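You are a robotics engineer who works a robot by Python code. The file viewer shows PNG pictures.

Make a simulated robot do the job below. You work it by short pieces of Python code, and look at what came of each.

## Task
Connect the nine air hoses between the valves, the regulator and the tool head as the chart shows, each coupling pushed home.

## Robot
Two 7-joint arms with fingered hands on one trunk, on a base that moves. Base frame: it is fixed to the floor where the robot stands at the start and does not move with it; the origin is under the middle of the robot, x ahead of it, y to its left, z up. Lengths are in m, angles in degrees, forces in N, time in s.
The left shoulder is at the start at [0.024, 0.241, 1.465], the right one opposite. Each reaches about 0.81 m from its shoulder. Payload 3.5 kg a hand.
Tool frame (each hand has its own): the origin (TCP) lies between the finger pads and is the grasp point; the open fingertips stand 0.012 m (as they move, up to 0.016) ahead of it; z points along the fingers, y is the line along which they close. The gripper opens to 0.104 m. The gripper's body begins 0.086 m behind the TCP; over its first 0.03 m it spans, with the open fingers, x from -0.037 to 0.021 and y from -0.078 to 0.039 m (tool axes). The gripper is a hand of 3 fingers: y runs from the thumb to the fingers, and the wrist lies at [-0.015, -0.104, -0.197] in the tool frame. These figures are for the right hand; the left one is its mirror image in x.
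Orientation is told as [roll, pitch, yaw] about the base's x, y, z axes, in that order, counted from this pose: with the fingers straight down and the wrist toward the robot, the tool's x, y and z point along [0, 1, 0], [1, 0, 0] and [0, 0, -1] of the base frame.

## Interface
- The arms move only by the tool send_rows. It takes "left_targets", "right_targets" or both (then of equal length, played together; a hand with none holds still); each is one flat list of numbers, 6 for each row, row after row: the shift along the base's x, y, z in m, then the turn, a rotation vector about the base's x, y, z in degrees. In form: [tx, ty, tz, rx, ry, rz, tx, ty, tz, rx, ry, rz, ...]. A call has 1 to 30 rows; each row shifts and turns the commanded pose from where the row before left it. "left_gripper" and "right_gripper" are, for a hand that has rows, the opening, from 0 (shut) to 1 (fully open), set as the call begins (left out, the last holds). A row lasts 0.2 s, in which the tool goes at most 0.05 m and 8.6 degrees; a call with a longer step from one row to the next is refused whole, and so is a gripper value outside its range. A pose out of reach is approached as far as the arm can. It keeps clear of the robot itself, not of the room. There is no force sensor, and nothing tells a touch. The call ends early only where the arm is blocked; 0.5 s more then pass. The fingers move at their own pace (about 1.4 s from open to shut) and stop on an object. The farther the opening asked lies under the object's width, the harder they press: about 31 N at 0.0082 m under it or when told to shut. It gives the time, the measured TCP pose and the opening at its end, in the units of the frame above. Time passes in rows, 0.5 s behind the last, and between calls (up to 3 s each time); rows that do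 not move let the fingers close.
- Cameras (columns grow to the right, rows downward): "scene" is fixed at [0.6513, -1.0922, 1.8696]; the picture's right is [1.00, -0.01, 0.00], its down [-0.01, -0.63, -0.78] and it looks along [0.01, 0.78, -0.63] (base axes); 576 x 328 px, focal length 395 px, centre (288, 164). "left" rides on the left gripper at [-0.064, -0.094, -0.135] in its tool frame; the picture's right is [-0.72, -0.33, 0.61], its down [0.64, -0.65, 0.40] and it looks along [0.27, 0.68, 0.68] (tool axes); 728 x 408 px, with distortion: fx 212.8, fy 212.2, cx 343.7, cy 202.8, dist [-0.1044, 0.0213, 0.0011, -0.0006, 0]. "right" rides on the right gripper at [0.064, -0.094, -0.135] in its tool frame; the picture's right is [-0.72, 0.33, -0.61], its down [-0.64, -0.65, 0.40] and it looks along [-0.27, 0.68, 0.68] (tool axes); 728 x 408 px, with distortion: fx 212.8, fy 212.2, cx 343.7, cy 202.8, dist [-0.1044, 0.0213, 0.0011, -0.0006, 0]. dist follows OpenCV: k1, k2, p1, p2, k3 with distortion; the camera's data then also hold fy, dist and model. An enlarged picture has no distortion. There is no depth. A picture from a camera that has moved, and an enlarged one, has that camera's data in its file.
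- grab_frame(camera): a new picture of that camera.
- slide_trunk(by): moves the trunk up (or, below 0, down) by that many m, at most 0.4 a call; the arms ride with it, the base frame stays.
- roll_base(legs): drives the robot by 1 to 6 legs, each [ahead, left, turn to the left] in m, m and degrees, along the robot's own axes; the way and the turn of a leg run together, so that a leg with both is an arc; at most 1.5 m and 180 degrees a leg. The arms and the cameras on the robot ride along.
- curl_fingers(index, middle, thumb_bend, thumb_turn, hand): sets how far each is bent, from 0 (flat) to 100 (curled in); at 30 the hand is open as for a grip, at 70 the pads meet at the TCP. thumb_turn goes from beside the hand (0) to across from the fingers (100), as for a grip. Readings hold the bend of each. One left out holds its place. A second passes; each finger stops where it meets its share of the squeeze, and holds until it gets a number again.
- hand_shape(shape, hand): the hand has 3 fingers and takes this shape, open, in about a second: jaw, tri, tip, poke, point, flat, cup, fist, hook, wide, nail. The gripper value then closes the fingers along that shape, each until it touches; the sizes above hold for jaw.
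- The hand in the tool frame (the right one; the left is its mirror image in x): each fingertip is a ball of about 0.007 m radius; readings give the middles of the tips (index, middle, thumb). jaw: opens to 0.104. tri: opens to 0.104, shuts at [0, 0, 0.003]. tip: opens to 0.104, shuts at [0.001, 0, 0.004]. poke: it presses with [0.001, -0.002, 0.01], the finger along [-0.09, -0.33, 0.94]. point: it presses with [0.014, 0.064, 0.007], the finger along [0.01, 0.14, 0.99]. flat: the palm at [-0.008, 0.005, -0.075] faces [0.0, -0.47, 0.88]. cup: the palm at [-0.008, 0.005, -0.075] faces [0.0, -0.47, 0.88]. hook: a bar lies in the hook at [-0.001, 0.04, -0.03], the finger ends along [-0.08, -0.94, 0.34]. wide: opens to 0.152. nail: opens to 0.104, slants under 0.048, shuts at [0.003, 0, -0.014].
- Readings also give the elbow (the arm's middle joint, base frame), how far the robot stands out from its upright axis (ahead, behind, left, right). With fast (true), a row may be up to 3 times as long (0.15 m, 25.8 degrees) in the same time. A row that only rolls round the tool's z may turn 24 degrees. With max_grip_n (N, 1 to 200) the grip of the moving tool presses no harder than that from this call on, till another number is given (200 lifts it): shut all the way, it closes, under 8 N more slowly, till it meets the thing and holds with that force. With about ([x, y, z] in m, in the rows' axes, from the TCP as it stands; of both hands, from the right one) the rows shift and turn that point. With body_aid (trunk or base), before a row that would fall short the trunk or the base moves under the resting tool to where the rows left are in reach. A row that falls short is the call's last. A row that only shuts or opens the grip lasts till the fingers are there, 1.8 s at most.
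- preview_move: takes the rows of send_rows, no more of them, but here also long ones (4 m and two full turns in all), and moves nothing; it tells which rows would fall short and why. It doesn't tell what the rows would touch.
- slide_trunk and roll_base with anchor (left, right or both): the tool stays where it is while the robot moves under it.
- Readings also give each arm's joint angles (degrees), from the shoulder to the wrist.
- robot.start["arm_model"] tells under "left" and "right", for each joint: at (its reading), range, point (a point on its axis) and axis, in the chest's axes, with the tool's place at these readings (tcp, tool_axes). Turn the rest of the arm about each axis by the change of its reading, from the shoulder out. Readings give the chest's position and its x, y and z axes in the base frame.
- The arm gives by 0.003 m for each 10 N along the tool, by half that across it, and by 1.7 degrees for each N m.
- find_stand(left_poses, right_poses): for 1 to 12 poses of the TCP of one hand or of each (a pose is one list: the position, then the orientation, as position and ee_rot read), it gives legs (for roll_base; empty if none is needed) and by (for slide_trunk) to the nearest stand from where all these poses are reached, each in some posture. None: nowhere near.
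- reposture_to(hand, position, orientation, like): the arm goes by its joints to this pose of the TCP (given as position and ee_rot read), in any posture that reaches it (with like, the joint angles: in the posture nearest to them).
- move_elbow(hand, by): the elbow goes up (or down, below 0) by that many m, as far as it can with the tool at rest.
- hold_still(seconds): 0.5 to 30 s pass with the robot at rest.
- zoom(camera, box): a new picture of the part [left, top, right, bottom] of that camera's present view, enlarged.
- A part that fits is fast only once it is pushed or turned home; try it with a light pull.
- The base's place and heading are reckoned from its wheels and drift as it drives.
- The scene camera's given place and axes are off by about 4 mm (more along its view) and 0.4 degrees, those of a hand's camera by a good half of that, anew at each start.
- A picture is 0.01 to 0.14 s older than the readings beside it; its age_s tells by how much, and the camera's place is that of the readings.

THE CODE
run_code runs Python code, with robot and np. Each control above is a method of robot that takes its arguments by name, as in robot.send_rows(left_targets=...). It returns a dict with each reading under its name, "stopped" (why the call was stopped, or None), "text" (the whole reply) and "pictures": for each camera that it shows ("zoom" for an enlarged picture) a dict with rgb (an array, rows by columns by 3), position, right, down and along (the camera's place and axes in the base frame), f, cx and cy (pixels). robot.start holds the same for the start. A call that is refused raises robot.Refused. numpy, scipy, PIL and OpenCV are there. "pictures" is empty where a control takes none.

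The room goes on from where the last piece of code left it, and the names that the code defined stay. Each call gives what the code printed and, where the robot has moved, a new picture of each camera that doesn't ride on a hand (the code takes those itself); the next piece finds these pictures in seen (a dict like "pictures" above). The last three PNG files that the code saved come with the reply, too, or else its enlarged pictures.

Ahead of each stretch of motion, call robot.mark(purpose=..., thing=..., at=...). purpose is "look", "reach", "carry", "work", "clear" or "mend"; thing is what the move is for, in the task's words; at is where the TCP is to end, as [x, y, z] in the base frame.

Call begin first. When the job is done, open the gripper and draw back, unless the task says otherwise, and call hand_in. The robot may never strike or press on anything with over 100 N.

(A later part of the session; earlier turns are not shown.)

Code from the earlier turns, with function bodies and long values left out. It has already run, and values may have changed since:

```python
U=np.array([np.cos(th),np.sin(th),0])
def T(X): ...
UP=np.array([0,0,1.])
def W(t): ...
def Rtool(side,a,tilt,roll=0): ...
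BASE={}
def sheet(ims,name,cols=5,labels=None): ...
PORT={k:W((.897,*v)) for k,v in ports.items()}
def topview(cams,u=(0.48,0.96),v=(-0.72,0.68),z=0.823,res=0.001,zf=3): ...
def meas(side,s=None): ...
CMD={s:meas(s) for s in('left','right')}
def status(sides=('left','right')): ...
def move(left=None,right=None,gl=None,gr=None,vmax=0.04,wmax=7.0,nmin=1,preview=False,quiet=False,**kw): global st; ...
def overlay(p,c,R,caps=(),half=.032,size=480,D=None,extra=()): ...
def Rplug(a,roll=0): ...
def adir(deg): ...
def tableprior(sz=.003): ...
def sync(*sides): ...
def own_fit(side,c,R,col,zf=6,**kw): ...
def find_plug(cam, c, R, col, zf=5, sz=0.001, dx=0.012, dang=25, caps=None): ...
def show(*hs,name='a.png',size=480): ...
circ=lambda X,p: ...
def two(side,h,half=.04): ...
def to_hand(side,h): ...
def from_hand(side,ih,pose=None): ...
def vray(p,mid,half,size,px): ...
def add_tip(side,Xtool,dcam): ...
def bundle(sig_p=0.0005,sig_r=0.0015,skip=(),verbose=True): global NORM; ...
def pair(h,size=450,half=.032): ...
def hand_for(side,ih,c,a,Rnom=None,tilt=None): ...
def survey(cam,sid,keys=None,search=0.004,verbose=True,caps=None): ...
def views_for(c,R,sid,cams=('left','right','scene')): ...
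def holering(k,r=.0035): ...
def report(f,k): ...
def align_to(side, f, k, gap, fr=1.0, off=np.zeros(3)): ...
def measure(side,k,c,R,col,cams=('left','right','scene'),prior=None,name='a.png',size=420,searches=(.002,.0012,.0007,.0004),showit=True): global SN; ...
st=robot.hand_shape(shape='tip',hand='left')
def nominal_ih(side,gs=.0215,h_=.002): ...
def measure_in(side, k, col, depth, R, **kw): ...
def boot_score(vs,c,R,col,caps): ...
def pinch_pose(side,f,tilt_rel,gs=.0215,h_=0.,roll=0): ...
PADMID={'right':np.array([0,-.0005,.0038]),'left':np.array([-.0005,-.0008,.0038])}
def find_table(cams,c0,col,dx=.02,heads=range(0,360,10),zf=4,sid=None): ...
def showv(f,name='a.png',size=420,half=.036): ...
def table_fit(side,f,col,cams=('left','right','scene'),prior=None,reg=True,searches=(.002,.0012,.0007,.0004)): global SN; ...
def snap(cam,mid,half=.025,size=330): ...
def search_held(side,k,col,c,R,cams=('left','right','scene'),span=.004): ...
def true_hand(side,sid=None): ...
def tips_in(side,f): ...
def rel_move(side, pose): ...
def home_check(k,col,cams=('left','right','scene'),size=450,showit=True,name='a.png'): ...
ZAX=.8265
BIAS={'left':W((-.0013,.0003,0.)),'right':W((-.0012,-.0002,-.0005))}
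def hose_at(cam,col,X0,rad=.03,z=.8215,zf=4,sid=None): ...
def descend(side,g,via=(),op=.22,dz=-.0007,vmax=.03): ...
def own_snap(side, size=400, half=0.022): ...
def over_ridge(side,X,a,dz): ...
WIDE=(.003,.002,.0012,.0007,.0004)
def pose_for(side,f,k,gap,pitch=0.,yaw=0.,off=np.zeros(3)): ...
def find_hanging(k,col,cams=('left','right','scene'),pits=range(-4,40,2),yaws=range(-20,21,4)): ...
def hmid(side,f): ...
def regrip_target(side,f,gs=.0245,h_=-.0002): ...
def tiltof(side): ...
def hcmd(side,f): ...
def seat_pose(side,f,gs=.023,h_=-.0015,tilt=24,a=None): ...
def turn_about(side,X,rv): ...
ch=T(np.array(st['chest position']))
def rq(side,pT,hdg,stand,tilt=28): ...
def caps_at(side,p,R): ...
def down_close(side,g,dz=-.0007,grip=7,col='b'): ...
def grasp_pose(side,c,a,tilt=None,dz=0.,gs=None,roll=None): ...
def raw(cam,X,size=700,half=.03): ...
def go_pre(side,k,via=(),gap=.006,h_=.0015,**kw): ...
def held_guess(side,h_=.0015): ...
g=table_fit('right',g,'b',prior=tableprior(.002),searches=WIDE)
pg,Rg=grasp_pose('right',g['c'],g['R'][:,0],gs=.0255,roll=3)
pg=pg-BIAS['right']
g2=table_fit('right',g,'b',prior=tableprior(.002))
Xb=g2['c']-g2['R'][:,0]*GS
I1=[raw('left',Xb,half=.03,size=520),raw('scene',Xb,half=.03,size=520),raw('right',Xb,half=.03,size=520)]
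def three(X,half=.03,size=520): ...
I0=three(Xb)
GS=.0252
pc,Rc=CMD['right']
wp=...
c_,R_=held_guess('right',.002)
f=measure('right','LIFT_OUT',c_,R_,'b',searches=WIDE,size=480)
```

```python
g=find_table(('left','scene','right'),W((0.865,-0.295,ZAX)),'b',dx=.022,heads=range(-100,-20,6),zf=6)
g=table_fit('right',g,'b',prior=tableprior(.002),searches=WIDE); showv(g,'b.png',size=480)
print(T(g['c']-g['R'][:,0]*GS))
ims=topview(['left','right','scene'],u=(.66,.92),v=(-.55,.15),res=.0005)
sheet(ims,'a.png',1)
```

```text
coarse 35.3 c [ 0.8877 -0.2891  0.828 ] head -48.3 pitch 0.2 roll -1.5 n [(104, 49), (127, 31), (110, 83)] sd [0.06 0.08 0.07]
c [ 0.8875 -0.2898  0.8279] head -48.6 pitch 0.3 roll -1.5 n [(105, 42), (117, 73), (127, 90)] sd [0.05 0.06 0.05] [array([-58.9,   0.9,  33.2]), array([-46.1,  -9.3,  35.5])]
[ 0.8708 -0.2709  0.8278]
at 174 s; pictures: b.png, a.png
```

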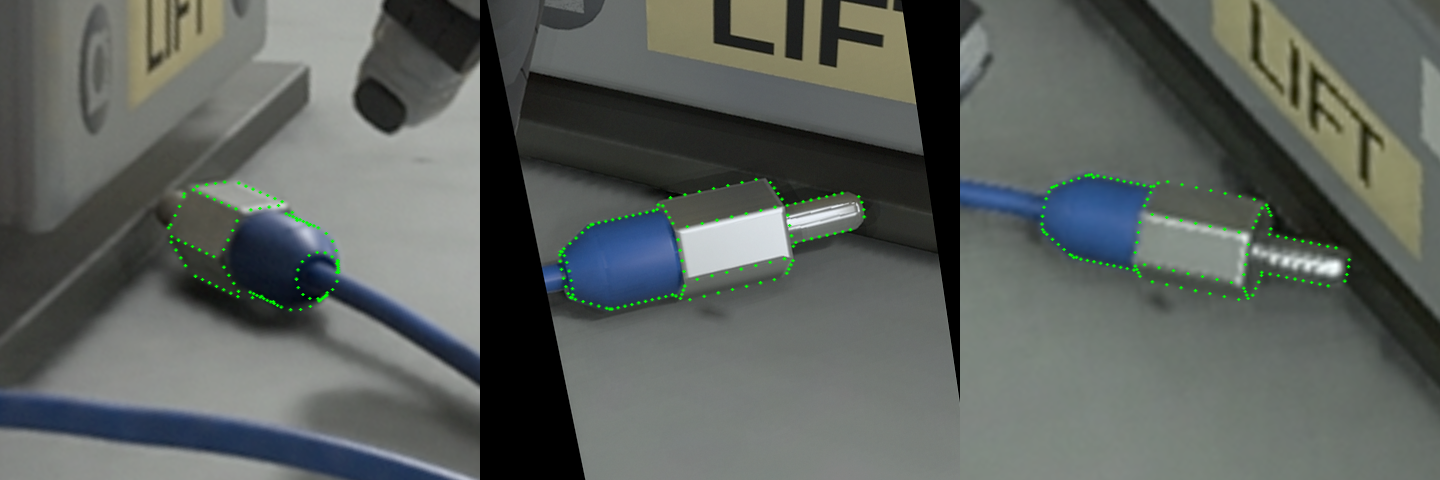

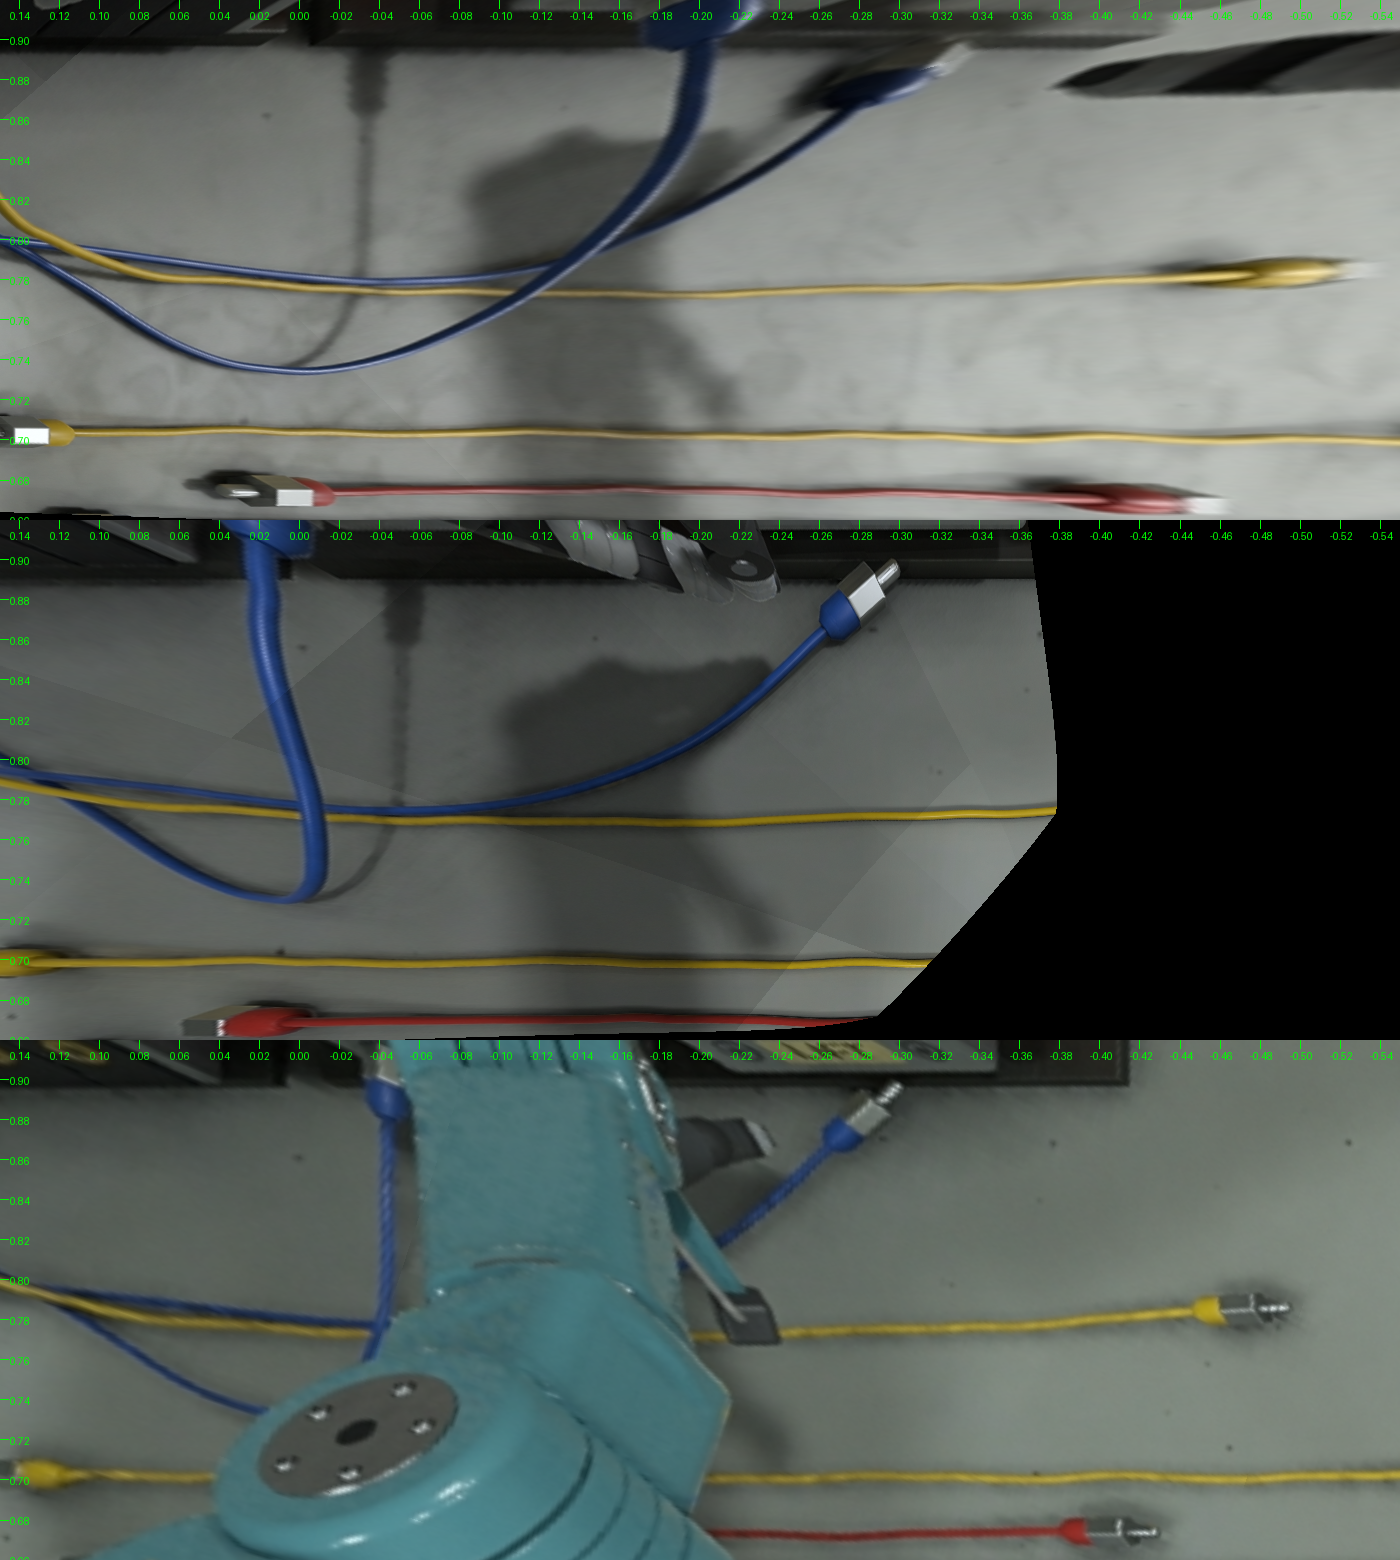

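```python
r=robot.grab_frame(camera='right'); print(r['text'][:1500])
print({k:st[k] for k in('right_bend','right_fingertips','right_finger_gap','left_bend','left_fingertips','left_finger_gap')})
X=meas('right')[0]
sheet([raw(c,X,half=.03,size=520) for c in('left','scene','right')],'a.png',3)
print(robot.start['text'][:3000])
```

```text
taken
{'right_bend': [70.0, 95.0, 67.0, 100.0], 'right_fingertips': [[0.0015, 0.0052, 0.0045], [-0.0082, -0.0045, -0.0511], [-0.0005, -0.0111, 0.0028]], 'right_finger_gap': 0.0033, 'left_bend': [60.0, 93.0, 61.0, 100.0], 'left_fingertips': [[-0.0003, 0.0203, 0.0035], [0.0095, -0.0045, -0.0474], [0.0002, -0.0205, 0.0028]], 'left_finger_gap': 0.0263}
time_s: 0.0
left_position: [0.3836, 0.2345, 1.1807]
left_ee_rot: [-0.1, 0.0, -0.1]
left_finger_gap: 0.1036
left_shape: jaw
left_bend: [30.0, 30.0, 30.0, 97.0]
left_fingertips: [[-0.0058, 0.0576, 0.0024], [0.0115, 0.0585, 0.0042], [0.0008, -0.0589, 0.0027]]
left_joint angles: [9.1, 18.3, -7.3, 136.1, 12.7, -104.4, 18.7]
left_elbow: [0.0956, 0.3303, 1.1841]
right_position: [0.4155, -0.4758, 1.2183]
right_ee_rot: [0.1, 0.0, 0.0]
right_finger_gap: 0.1032
right_shape: jaw
right_bend: [30.0, 30.0, 30.0, 97.0]
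right_fingertips: [[0.0054, 0.058, 0.0031], [-0.0107, 0.0588, 0.0044], [0.0006, -0.0595, 0.0022]]
right_joint angles: [8.9, 43.8, 23.3, 108.9, 48.4, -90.9, -2.6]
right_elbow: [0.0781, -0.4554, 1.2618]
trunk travel left (down, up): [-0.559, 0.195]
robot x, y, heading: [-0.0008, 0.0002, 0.1]
stands out: [0.491, 0.24, 0.393, 0.546]
chest position: [0.0031, -0.0003, 1.4657]
chest axes: [[0.9999, 0.0, -0.0104], [0.0, 1.0, 0.0], [0.0104, 0.0, 0.9999]]
at 174 s; pictures: a.png
```

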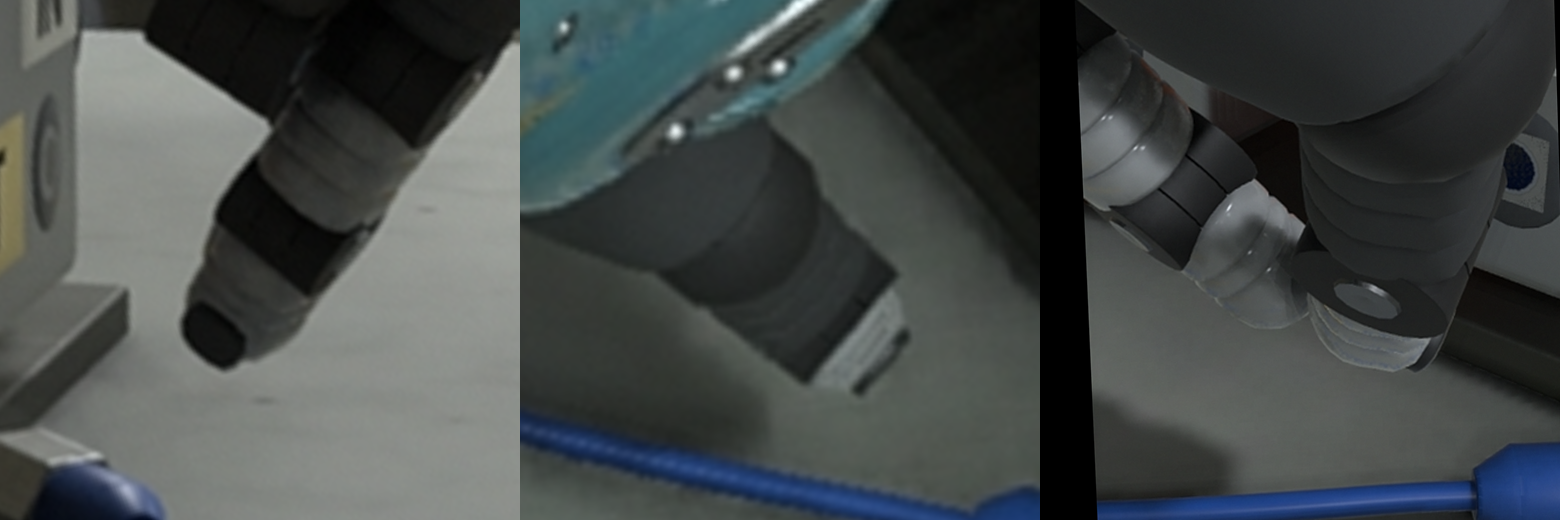

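```python
import linecache
print(move.__code__.co_filename, descend.__code__.co_filename, down_close.__code__.co_filename)
ks=[k for k in linecache.cache if k[:4]==move.__code__.co_filename[:4]]
print(len(ks),ks[:3])
import re
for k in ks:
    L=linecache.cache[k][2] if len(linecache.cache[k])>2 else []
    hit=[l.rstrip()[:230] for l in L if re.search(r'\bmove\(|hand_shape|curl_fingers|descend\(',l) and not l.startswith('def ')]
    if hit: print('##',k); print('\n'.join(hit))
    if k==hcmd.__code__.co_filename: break
```

```text
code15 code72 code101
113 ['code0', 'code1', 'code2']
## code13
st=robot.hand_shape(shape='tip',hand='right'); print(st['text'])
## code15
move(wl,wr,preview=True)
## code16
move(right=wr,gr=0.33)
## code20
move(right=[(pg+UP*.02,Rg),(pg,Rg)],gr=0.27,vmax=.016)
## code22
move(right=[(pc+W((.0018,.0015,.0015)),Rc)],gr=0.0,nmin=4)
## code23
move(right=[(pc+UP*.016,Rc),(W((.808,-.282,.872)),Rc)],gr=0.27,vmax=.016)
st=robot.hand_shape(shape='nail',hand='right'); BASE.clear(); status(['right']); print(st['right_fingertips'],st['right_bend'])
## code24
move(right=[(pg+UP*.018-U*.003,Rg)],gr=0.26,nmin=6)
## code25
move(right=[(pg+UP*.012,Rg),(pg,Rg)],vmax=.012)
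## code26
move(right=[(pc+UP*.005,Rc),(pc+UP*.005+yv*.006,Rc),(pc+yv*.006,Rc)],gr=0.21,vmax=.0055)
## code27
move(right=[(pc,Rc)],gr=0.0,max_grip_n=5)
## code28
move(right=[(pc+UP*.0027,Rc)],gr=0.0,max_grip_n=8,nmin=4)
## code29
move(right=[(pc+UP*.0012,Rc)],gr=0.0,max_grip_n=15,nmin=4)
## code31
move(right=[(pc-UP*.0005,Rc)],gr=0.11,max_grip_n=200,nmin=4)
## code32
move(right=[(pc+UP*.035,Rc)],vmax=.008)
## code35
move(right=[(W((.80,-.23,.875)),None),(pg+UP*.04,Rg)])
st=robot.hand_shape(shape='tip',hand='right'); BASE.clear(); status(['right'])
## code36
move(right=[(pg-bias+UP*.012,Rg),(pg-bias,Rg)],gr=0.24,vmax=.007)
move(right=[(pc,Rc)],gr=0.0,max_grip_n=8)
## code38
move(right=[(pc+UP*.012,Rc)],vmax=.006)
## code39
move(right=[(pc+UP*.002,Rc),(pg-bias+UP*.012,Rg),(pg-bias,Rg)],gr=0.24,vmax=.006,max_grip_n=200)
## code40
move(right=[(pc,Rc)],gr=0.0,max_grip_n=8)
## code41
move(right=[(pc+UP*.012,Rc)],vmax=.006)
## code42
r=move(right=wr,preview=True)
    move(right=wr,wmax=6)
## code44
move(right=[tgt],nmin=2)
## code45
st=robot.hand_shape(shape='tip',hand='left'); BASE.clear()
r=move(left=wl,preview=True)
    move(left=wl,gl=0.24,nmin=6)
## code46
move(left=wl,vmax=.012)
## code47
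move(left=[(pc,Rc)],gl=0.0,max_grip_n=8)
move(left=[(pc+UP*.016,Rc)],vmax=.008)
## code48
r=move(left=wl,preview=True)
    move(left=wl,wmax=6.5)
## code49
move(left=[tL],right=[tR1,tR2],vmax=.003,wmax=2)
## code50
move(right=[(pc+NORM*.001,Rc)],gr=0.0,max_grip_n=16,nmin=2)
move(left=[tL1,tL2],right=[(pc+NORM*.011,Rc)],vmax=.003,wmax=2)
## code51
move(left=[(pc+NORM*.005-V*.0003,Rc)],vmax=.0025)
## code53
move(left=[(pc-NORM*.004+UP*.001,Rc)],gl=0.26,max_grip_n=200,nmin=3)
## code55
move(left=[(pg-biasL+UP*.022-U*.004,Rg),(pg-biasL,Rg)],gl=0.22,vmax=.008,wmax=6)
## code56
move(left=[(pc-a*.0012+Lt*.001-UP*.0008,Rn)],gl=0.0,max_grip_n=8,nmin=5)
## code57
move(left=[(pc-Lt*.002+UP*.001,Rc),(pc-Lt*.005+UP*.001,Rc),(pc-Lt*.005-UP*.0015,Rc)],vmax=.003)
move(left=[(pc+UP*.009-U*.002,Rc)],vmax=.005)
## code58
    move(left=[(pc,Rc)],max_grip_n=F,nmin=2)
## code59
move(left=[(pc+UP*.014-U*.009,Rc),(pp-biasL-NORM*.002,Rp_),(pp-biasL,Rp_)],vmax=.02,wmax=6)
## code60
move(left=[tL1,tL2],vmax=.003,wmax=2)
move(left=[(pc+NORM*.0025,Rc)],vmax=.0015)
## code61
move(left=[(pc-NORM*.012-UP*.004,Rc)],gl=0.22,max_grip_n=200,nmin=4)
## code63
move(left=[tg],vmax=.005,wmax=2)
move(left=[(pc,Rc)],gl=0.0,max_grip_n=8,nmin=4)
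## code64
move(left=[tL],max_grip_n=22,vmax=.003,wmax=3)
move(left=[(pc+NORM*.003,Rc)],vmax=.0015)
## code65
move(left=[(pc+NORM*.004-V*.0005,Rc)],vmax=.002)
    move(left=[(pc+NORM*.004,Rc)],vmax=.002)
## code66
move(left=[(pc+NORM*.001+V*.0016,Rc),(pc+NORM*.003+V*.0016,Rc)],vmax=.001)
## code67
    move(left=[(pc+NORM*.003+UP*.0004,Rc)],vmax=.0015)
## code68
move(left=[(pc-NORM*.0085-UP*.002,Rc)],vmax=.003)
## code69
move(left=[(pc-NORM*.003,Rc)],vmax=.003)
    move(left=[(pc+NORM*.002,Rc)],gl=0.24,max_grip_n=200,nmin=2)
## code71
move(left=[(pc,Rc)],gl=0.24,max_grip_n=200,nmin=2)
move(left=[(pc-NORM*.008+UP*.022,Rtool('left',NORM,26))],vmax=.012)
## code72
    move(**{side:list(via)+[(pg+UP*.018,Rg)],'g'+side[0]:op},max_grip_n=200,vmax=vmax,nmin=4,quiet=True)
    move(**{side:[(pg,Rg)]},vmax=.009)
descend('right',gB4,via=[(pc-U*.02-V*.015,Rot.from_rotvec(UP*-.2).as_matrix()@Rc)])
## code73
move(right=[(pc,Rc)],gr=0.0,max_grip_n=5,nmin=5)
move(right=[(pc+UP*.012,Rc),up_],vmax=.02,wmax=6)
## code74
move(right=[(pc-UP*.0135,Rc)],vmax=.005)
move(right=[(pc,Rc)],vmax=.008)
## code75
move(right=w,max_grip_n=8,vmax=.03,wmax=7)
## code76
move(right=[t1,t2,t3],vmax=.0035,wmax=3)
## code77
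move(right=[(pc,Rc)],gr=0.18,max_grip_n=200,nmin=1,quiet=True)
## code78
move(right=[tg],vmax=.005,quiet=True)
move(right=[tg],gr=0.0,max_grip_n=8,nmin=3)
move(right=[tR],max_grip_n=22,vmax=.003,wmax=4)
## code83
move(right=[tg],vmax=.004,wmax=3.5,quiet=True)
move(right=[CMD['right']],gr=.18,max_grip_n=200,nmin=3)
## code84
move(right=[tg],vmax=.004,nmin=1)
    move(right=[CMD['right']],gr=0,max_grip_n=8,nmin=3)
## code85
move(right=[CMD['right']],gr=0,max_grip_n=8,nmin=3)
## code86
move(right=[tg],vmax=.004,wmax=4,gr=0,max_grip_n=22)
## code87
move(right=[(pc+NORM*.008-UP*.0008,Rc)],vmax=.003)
at 174 s; pictures: none, as the robot has not moved
```

```python
Xb=g['c']-g['R'][:,0]*.0245; a_=adir(-36)
Rg=Rtool('right',a_,30,3); pg=np.array([Xb[0],Xb[1],.8282])-Rg@PADMID['right']-BIAS['right']*np.array([1,1,0])
pts={'knuckle':((-.014,.032,-.036),.009),'idx':((0,.017,.004),.0085),'dip':((.002,.026,-.012),.008),'pip':((.006,.032,-.035),.0095),'body':((-.037,.039,-.086),0)}
print(T(pg),{k:round(T(pg+BIAS['right']+Rg@np.array(v[0]))[0]+v[1],4) for k,v in pts.items()})
robot.mark(purpose='mend',thing='blue hose coupling for LIFT OUT',at=[float(x) for x in pg])
move(right=[(pg+UP*.02-U*.003,Rg)],gr=.18,vmax=.02,max_grip_n=200,nmin=5)
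g=table_fit('right',g,'b',prior=tableprior(.002)); print(hcmd('right',g),hmid('right',g))
sheet(three(Xb+UP*.012,half=.04),'a.png',3)
```

```text
[ 0.8712 -0.2699  0.8315] {'knuckle': np.float64(0.8918), 'idx': np.float64(0.8902), 'dip': np.float64(0.8867), 'pip': np.float64(0.879), 'body': np.float64(0.8811)}
r T [ 0.8693 -0.2701  0.8527] err mm [ 1.1 -0.3  1.2] deg [-0.08  0.06 -0.1 ] gap 0.0162 idx [ 0.4 16.6  4.5] thb [  0.5 -17.3   2.9] elb [ 0.52 -0.47  1.13] q [ 55  46 -79  86  29 -28   4]
c [ 0.8875 -0.2897  0.8279] head -48.1 pitch 0.3 roll -1.9 n [(100, 40), (74, 45), (100, 59)] sd [0.06 0.09 0.07] [array([-28.3,  15.9,  21.9]), array([-22.1, -17.5,  21.4])]
[-26.3  -2.2  20. ] [-24.8  -0.9  21.8]
at 176 s; pictures: scene, a.png
```

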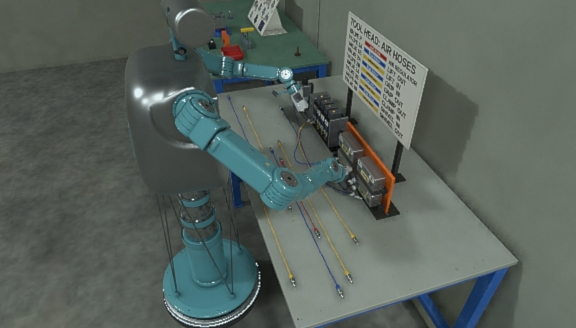

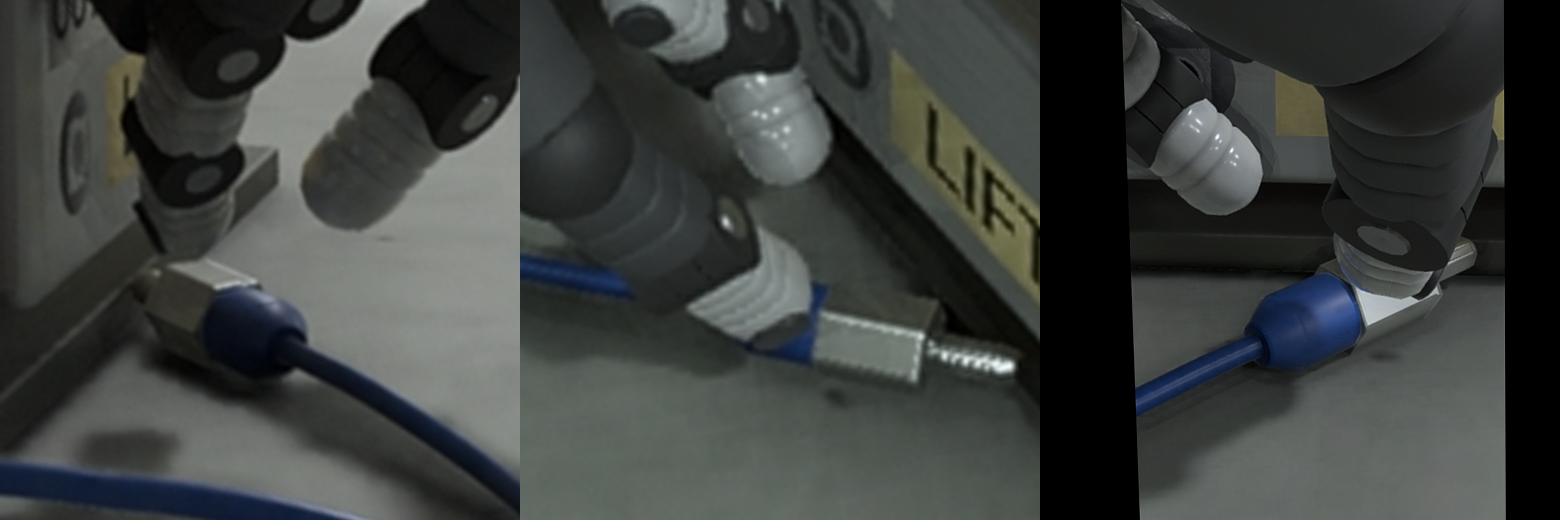

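```python
pg2=pg-U*.001
move(right=[(pg2,Rg)],vmax=.008)
move(right=[(pg2,Rg)],gr=0,max_grip_n=6,nmin=4)
g2=table_fit('right',g,'b',prior=tableprior(.002),searches=WIDE); print(hcmd('right',g2),hmid('right',g2))
sheet(three(Xb),'a.png',3)
```

```text
r T [ 0.8692 -0.27    0.8334] err mm [-0.9 -0.1  1.9] deg [-0.2  -0.1   0.09] gap 0.0162 idx [ 0.4 16.6  4.5] thb [  0.5 -17.3   2.9] elb [ 0.52 -0.46  1.12] q [ 53  44 -79  82  27 -25   4]
r T [ 0.8692 -0.2702  0.833 ] err mm [-1.  -0.3  1.5] deg [-0.14 -0.02  0.09] gap 0.0073 idx [ 0.5 11.2  4.7] thb [ -1.  -12.1   2.2] elb [ 0.52 -0.46  1.12] q [ 53  44 -79  82  27 -25   4]
c [ 0.8873 -0.2896  0.8285] head -45.5 pitch 2.1 roll -3.3 n [(45, 16), (37, 21), (88, 51)] sd [0.08 0.11 0.1 ] [array([-26.9,  12.9,   2.2]), array([-22.9, -10.2,   3.8])]
[-24.9   0.6   0.1] [-24.9   1.3   2.6]
at 179 s; pictures: scene, a.png
```

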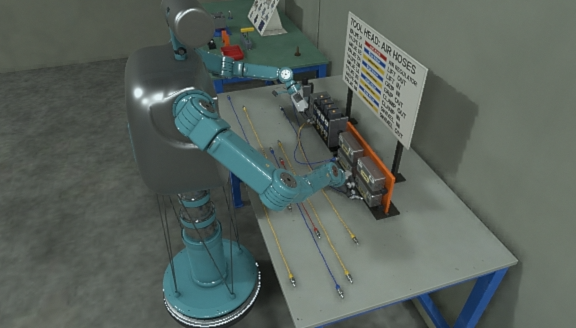

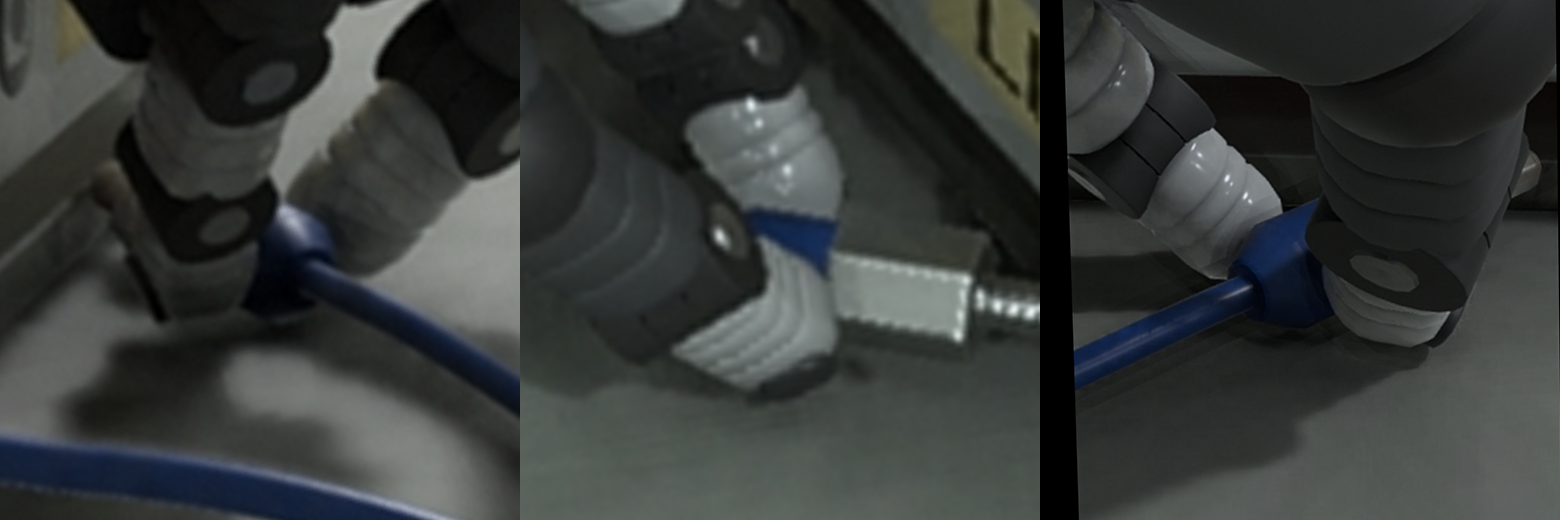

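```python
pc,Rc=CMD['right']; ih=to_hand('right',g2)
move(right=[(pc+UP*.0012-a_*.002,Rc)],vmax=.002,quiet=True)
p2=W((0.842,-0.258,pc[2]+.002))
move(right=[(pc+UP*.002-a_*.015,Rtool('right',adir(-32),30,3)),(p2,Rtool('right',adir(-12),30,3))],vmax=.007,wmax=5)
c_,R_=from_hand('right',ih)
g3=table_fit('right',dict(c=c_,R=R_),'b',searches=WIDE); print(hcmd('right',g3),hmid('right',g3))
sheet([overlay(q,g3['c'],g3['R'],g3['caps'],size=520,half=.036) for q in g3['vs']],'a.png',3)
```

```text
r T [ 0.8432 -0.2591  0.8352] err mm [ 1.2 -1.1  1.7] deg [ 0.21 -0.45 -0.32] gap 0.0083 idx [1.2 9.7 3.8] thb [  0.4 -12.2   2.5] elb [ 0.57 -0.46  1.2 ] q [  82   43 -126   81   58    6  -16]
c [ 0.8669 -0.2653  0.8288] head -14.7 pitch 3.0 roll 0.5 n [(82, 43), (42, 28), (67, 33)] sd [0.07 0.12 0.06] [array([-23.9,   9.8,   3.3]), array([-22.9, -12.1,   3.5])]
[-25.1   0.    2.2] [-22.4  -0.4   3.2]
at 181 s; pictures: scene, a.png
```

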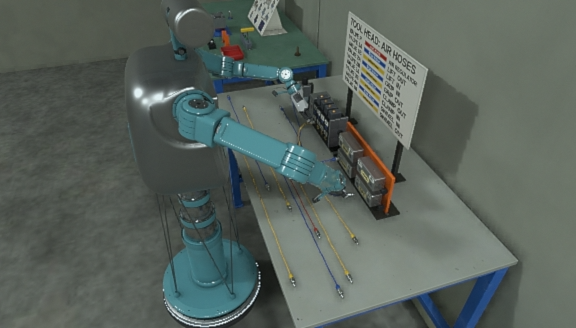

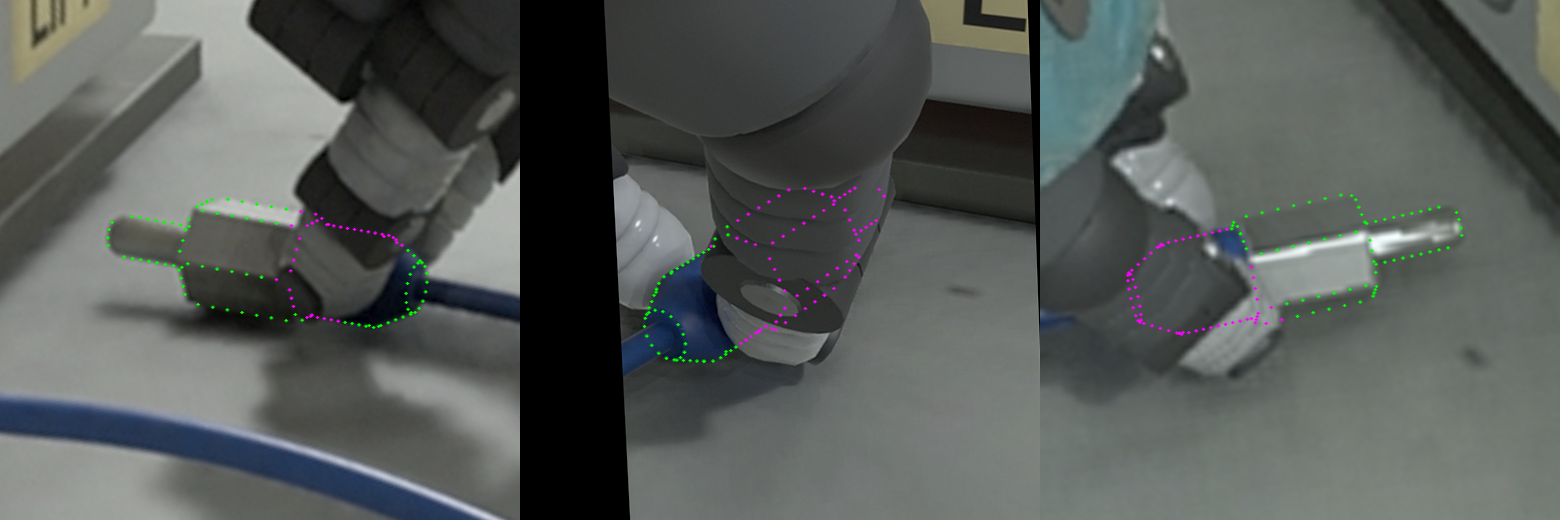

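```python
pc,Rc=CMD['right']; Xb=g3['c']-g3['R'][:,0]*.023
ims=[raw('left',Xb,half=.02,size=400)]
move(right=[(pc-UP*.002,Rc)],gr=.15,max_grip_n=200,nmin=2); ims.append(raw('left',Xb,half=.02,size=400))
move(right=[(pc-UP*.0035,Rc)]); ims.append(raw('left',Xb,half=.02,size=400))
g4=table_fit('right',g3,'b',searches=WIDE,prior=tableprior(.002)); print(hcmd('right',g4),hmid('right',g4))
ims=[(255*(i/255.)**.7).astype(np.uint8) for i in ims]
for i in ims: i[::20,::8]=(0,255,0)
sheet(ims,'a.png',3)
```

```text
r T [ 0.8427 -0.2593  0.8339] err mm [ 0.7 -1.3  2.4] deg [ 0.06 -0.22 -0.21] gap 0.013 idx [ 1.  14.1  3.1] thb [ -1.1 -14.7   2.9] elb [ 0.57 -0.46  1.2 ] q [  82   43 -126   80   58    5  -16]
r T [ 0.8414 -0.2582  0.8335] err mm [-0.6 -0.2  3.5] deg [ 0.03 -0.31 -0.32] gap 0.0139 idx [ 1.  14.1  3.1] thb [ -0.4 -16.1   2.9] elb [ 0.57 -0.46  1.21] q [  82   43 -126   80   58    5  -16]
c [ 0.8693 -0.2758  0.8275] head -31.3 pitch -0.4 roll -1.4 n [(64, 33), (27, 19), (96, 65)] sd [0.07 0.12 0.07] [array([-36.9,  14.8,   3.3]), array([-26.1, -13.4,   2.6])]
[-31.6   0.6  -1.5] [-31.    1.4   2.4]
at 183 s; pictures: scene, a.png
```

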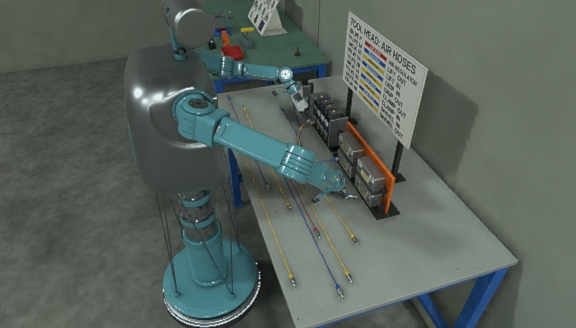

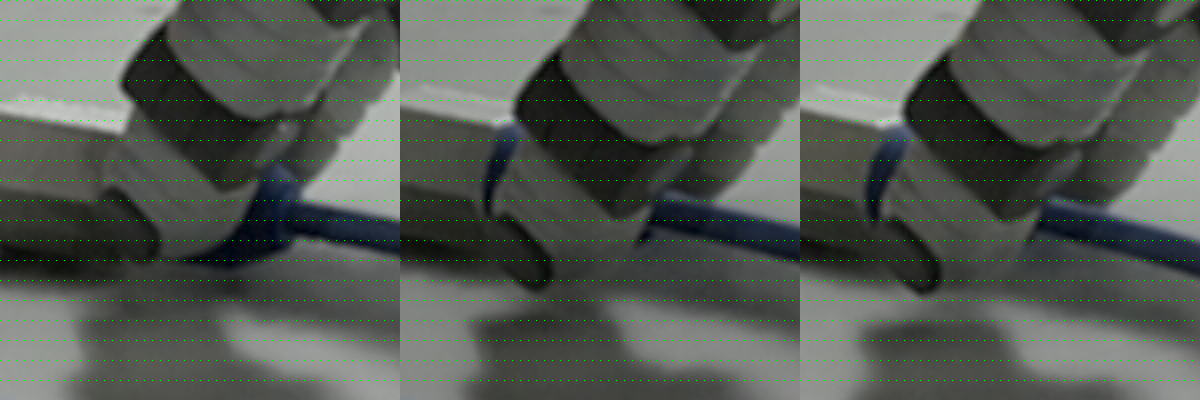

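```python
pc,Rc=CMD['right']; Xb=g4['c']-g4['R'][:,0]*.0225
Rg=Rtool('right',adir(-29),8,2); pg=np.array([Xb[0],Xb[1],.8272])-Rg@PADMID['right']-BIAS['right']*np.array([1,1,0])
print(T(pg),{k:round(T(pg+BIAS['right']+Rg@np.array(v[0]))[0]+v[1],4) for k,v in pts.items()})
wp=[(pc+UP*.0045,Rc),(pg+UP*.0045,Rg),(pg,Rg)]
r=move(right=wp,vmax=.005,wmax=6,preview=True)
for k in ('LIFT_OUT','LIFT_IN','CLAMP_IN','GRIP_OUT','GRIP_IN','SWIVEL_OUT','SWIVEL_IN','2B','3B','4B','1A','4A'):
    sd='right' if '_' in k else 'left'; o=[]
    for tl in (8,14,20,28):
        q,e,el=rq(sd,T(PORT[k]-NORM*.034+UP*.003),0,ch,tilt=tl); o.append('%3.0f/%3d/%4d'%(e*1000,q[3],q[5]))
    print('%-10s'%k,' '.join(o))
```

```text
[ 0.851  -0.2633  0.831 ] {'knuckle': np.float64(0.8814), 'idx': np.float64(0.8671), 'dip': np.float64(0.867), 'pip': np.float64(0.8648), 'body': np.float64(0.8887)}
7 rows; every row is in reach
right fingertips at the last pose, as now bent (base frame): [[0.894, 0.014, 0.828], [0.89, -0.006, 0.885], [0.888, -0.016, 0.828]]
LIFT_OUT     0/ 46/  53   0/ 56/  43   0/ 64/  33   0/ 72/  20
LIFT_IN      0/ 30/  65   0/ 44/  55   0/ 54/  46   0/ 63/  35
CLAMP_IN     0/ 50/  46   0/ 59/  35   0/ 67/  23   0/ 74/   9
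GRIP_OUT     0/ 60/  41   0/ 68/  29   0/ 75/  16   0/ 82/   4
GRIP_IN      0/ 63/  47   0/ 71/  36   0/ 78/  24   0/ 85/   9
SWIVEL_OUT   0/ 60/  54   0/ 68/  45   0/ 75/  36   0/ 83/  21
SWIVEL_IN    0/ 49/  65   0/ 59/  56   0/ 67/  48   0/ 75/  37
2B           0/ 47/ -67   0/ 57/ -62   0/ 65/ -56   0/ 73/ -47
3B           0/ 49/ -65   0/ 59/ -59   0/ 66/ -53   0/ 74/ -45
4B           0/ 49/ -62   0/ 58/ -57   0/ 66/ -51   0/ 74/ -43
1A           0/ 54/ -73   0/ 63/ -67   0/ 70/ -62   0/ 78/ -53
4A           0/ 59/ -66   0/ 67/ -60   0/ 74/ -55   0/ 82/ -48
at 183 s; pictures: scene
```

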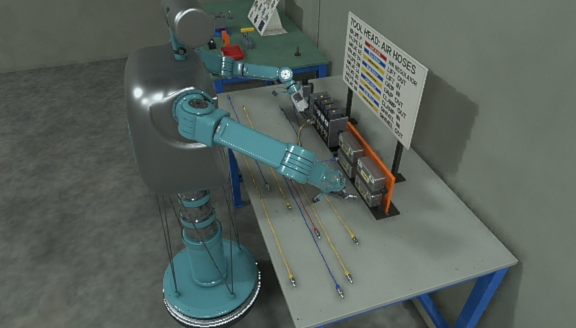

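```python
move(right=wp,vmax=.005,wmax=6)
g5=find_table(('left','scene','right'),Xb,'b',dx=.012,heads=range(-60,-10,4),zf=6)
g5=table_fit('right',g5,'b',prior=tableprior(.002)); print(hcmd('right',g5),hmid('right',g5))
sheet([overlay(q,g5['c'],g5['R'],g5['caps'],size=520,half=.03) for q in g5['vs']],'a.png',3)
```

```text
r T [ 0.8522 -0.2648  0.8331] err mm [ 1.2 -1.5  2.1] deg [-0.18 -0.13 -0.21] gap 0.0146 idx [ 0.2 15.5  4.1] thb [ -0.4 -16.1   2.9] elb [ 0.61 -0.41  1.24] q [  92   31 -145   68   23   16   61]
coarse 24.4 c [ 0.8688 -0.2766  0.8264] head -32.8 pitch -0.4 roll -0.1 n [(59, 24), (59, 15), (55, 38)] sd [0.06 0.13 0.09]
c [ 0.8693 -0.2761  0.8277] head -31.8 pitch 0.0 roll -0.8 n [(58, 33), (57, 36), (60, 28)] sd [0.06 0.13 0.09] [array([-20.3,  16.7,   2.8]), array([-18.5, -14.9,   3. ])]
[-22.6   0.   -1. ] [-19.5   0.7   2.5]
at 185 s; pictures: scene, a.png
```

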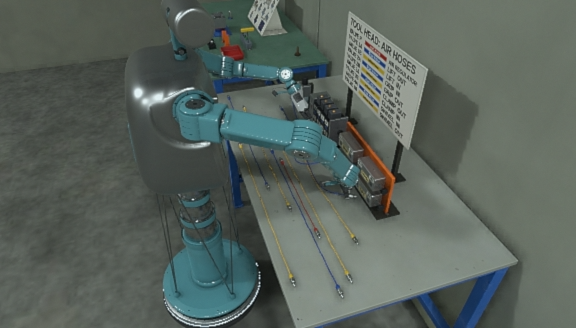

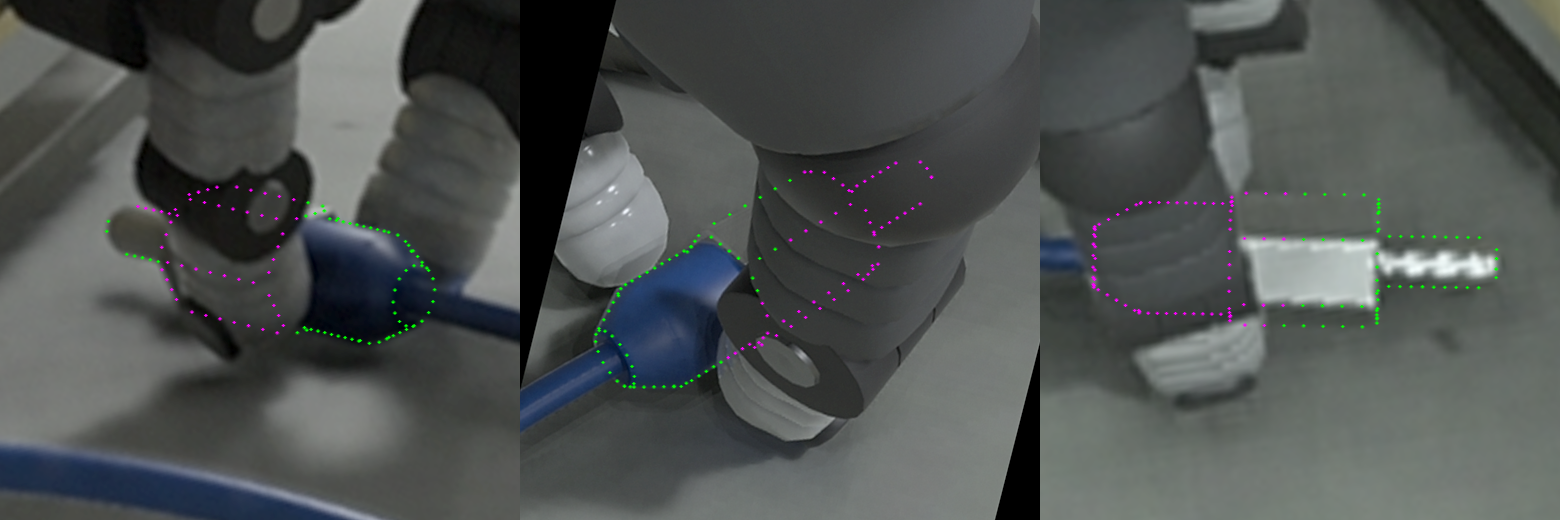

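```python
pc,Rc=CMD['right']; Xb=g5['c']-g5['R'][:,0]*.02
ims=[raw('left',Xb,half=.02,size=400),raw('right',Xb,half=.02,size=400)]
move(right=[(pc-UP*.0015,Rc)]); ims+=[raw('left',Xb,half=.02,size=400),raw('right',Xb,half=.02,size=400)]
g5=table_fit('right',g5,'b',prior=tableprior(.002)); print(hcmd('right',g5),hmid('right',g5))
ims=[(255*(i/255.)**.7).astype(np.uint8) for i in ims]
for i in ims: i[::20,::8]=(0,255,0)
sheet([ims[i] for i in(0,2,1,3)],'a.png',4)
```

```text
r T [ 0.8523 -0.2649  0.833 ] err mm [ 1.3 -1.5  3.5] deg [-0.23 -0.21 -0.41] gap 0.0149 idx [ 0.2 15.5  4.1] thb [ -0.4 -16.1   2.9] elb [ 0.61 -0.41  1.24] q [  92   31 -145   68   23   16   61]
c [ 0.8692 -0.2761  0.8278] head -31.7 pitch -0.1 roll -0.9 n [(58, 26), (57, 36), (59, 25)] sd [0.06 0.14 0.09] [array([-20.1,  16.8,   2.5]), array([-18.5, -14.8,   2.7])]
[-22.5   0.2  -2.6] [-19.3   0.8   2.3]
at 185 s; pictures: scene, a.png
```

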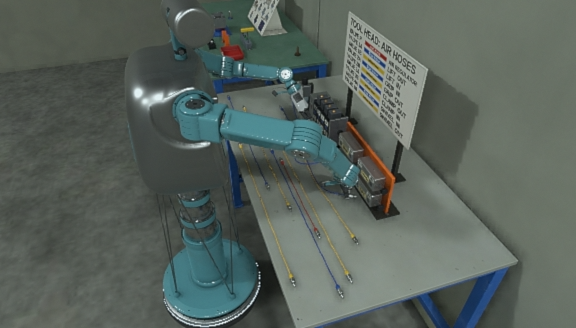

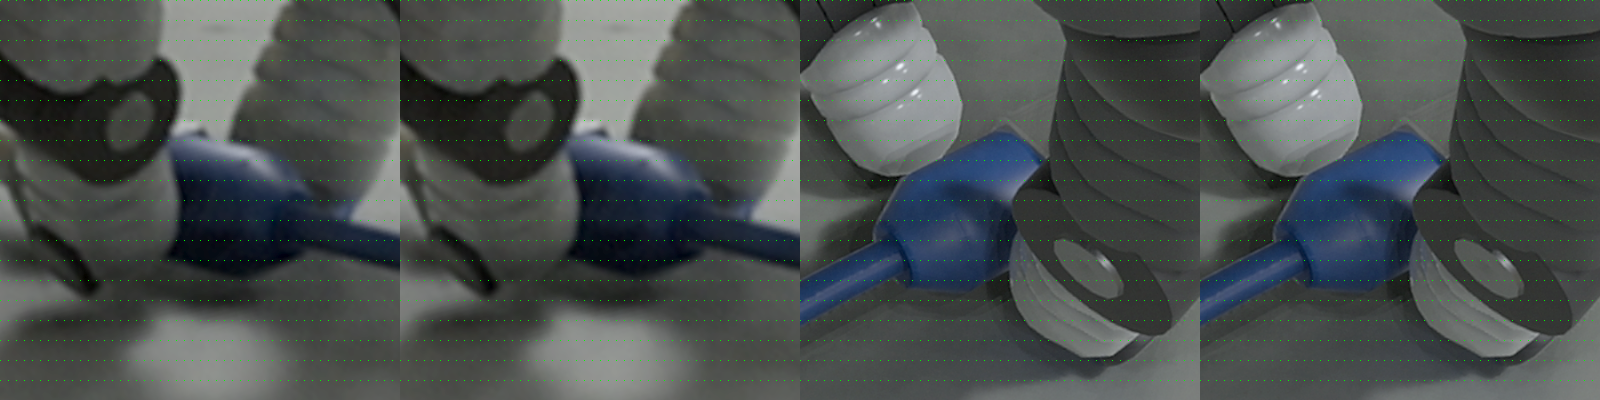

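```python
import os
pc,Rc=CMD['right']; Xb=g5['c']-g5['R'][:,0]*.0235
PADT={s:PADMID[s].copy() for s in PADMID}
PADN={'right':np.array([.0015,-.0015,-.0147]),'left':np.array([-.0015,-.0015,-.0147])}
Rg=Rtool('right',adir(-30),15,0); pg=np.array([Xb[0],Xb[1],.829])-Rg@PADN['right']
print(T(pg),{k:round(T(pg+Rg@np.array(v[0]))[0]+v[1],4) for k,v in pts.items()})
move(right=[(pc+UP*.008,Rc),(pg+UP*.026-W((.001,-.001,0)),Rg)],vmax=.008,quiet=True)
st=robot.hand_shape(shape='nail',hand='right'); BASE.clear(); status(['right'])
move(right=[(pg+UP*.018-W((.001,-.001,0)),Rg)],gr=.24,nmin=6)
PADMID['right']=PADN['right']; print(st['right_fingertips'],st['right_bend'])
g6=table_fit('right',g5,'b',prior=tableprior(.002)); print(hcmd('right',g6),hmid('right',g6))
sheet(three(Xb+UP*.012,half=.036),'a.png',3)
```

```text
[ 0.8545 -0.2651  0.8152] {'knuckle': np.float64(0.8831), 'idx': np.float64(0.8724), 'dip': np.float64(0.8711), 'pip': np.float64(0.8671), 'body': np.float64(0.8856)}
r T [ 0.8553 -0.2646  0.8425] err mm [ 1.8 -0.4  1.3] deg [-0.01 -0.22 -0.1 ] gap 0.0953 idx [-0.5 55.8  3.1] thb [  0.1 -57.6   2. ] elb [ 0.6  -0.42  1.25] q [  94   34 -142   76   15    3   63]
r T [ 0.8523 -0.2658  0.8342] err mm [-1.2 -1.7  1. ] deg [ 0.04 -0.14 -0.1 ] gap 0.0271 idx [  1.   18.2 -14.1] thb [  2.  -22.4 -14.2] elb [ 0.6  -0.42  1.24] q [  92   34 -140   75   15    3   62]
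[[0.001, 0.0182, -0.0141], [-0.0092, -0.0044, -0.047], [0.002, -0.0224, -0.0142]] [72.0, 93.0, 50.0, 100.0]
c [ 0.8693 -0.2763  0.8277] head -32.3 pitch 0.0 roll -2.0 n [(104, 52), (60, 41), (79, 37)] sd [0.06 0.11 0.07] [array([-26. ,  18.3,  19.6]), array([-25.4, -22.3,  19.4])]
[-26.   -0.6  18.8] [-25.9  -1.4  20. ]
at 189 s; pictures: scene, a.png
```

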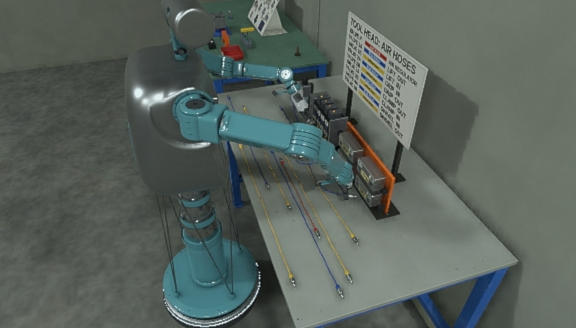

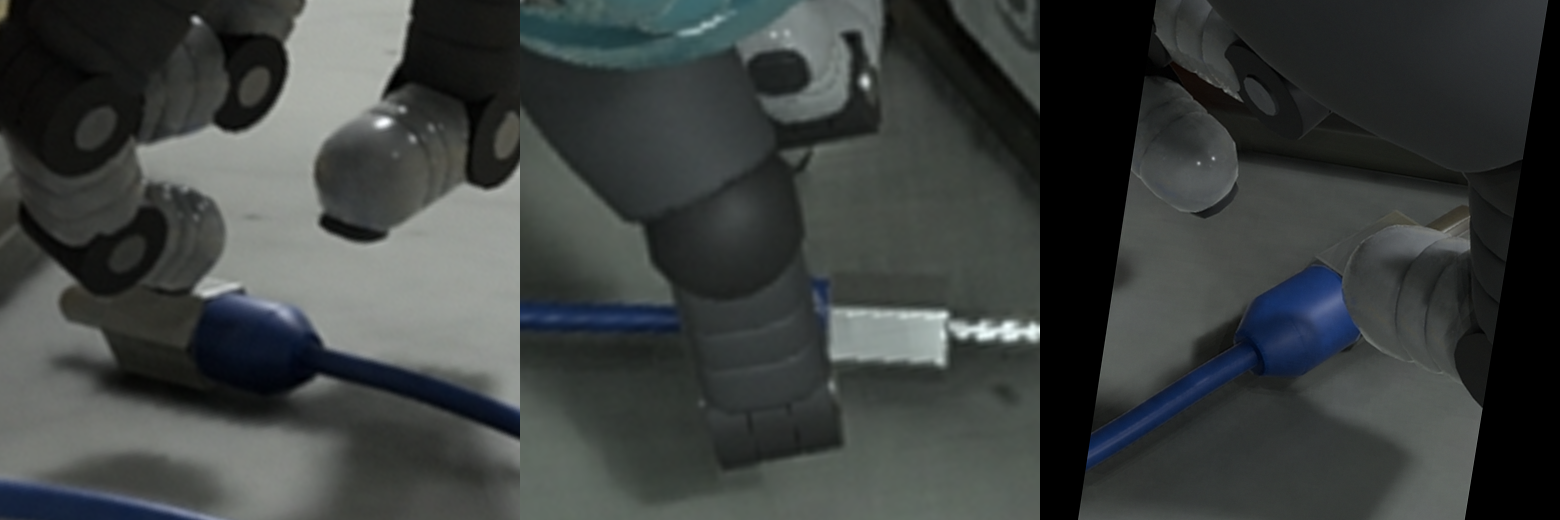

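```python
pc,Rc=CMD['right']; Rp=Rplug(g6['R'][:,0]); p2=pc+Rp@np.array([.0018,.0012,-.0193])
move(right=[(p2+UP*.008,Rc),(p2,Rc)],vmax=.008)
g7=table_fit('right',g6,'b',prior=tableprior(.002)); print(hcmd('right',g7),hmid('right',g7)); I0=three(Xb)
move(right=[(p2,Rc)],gr=0,max_grip_n=6,nmin=4)
g7=table_fit('right',g6,'b',prior=tableprior(.002),searches=WIDE); print(hcmd('right',g7),hmid('right',g7))
sheet(I0+three(Xb),'a.png',3)
```

```text
r T [ 0.8561 -0.2651  0.8154] err mm [ 0.5 -1.   1.5] deg [ 0.07 -0.27 -0.1 ] gap 0.0252 idx [  3.   19.9 -14.2] thb [  2.3 -20.8 -15. ] elb [ 0.61 -0.41  1.22] q [  87   32 -138   70   14    4   61]
c [ 0.8693 -0.2762  0.8277] head -31.9 pitch 0.2 roll -0.9 n [(51, 27), (57, 37), (65, 34)] sd [0.07 0.21 0.18] [array([-25. ,  21.9,   1.3]), array([-23.2, -18.8,   2.1])]
[-24.1   0.6  -0.4] [-23.    0.5   2.1]
r T [ 0.8559 -0.265   0.8155] err mm [ 0.3 -0.9  1.6] deg [ 0.07 -0.27 -0.1 ] gap 0.0085 idx [  4.4   9.9 -14.5] thb [  3.6 -14.4 -15.3] elb [ 0.61 -0.41  1.22] q [  87   33 -138   70   14    4   61]
c [ 0.8702 -0.2745  0.8274] head -29.4 pitch -0.9 roll -1.0 n [(55, 16), (39, 27), (66, 29)] sd [0.07 0.17 0.11] [array([-25.9,  11.2,   1.1]), array([-25.6, -13.1,   1.9])]
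[-24.1  -0.2  -0.5] [-23.3  -0.2   2. ]
at 192 s; pictures: scene, a.png
```

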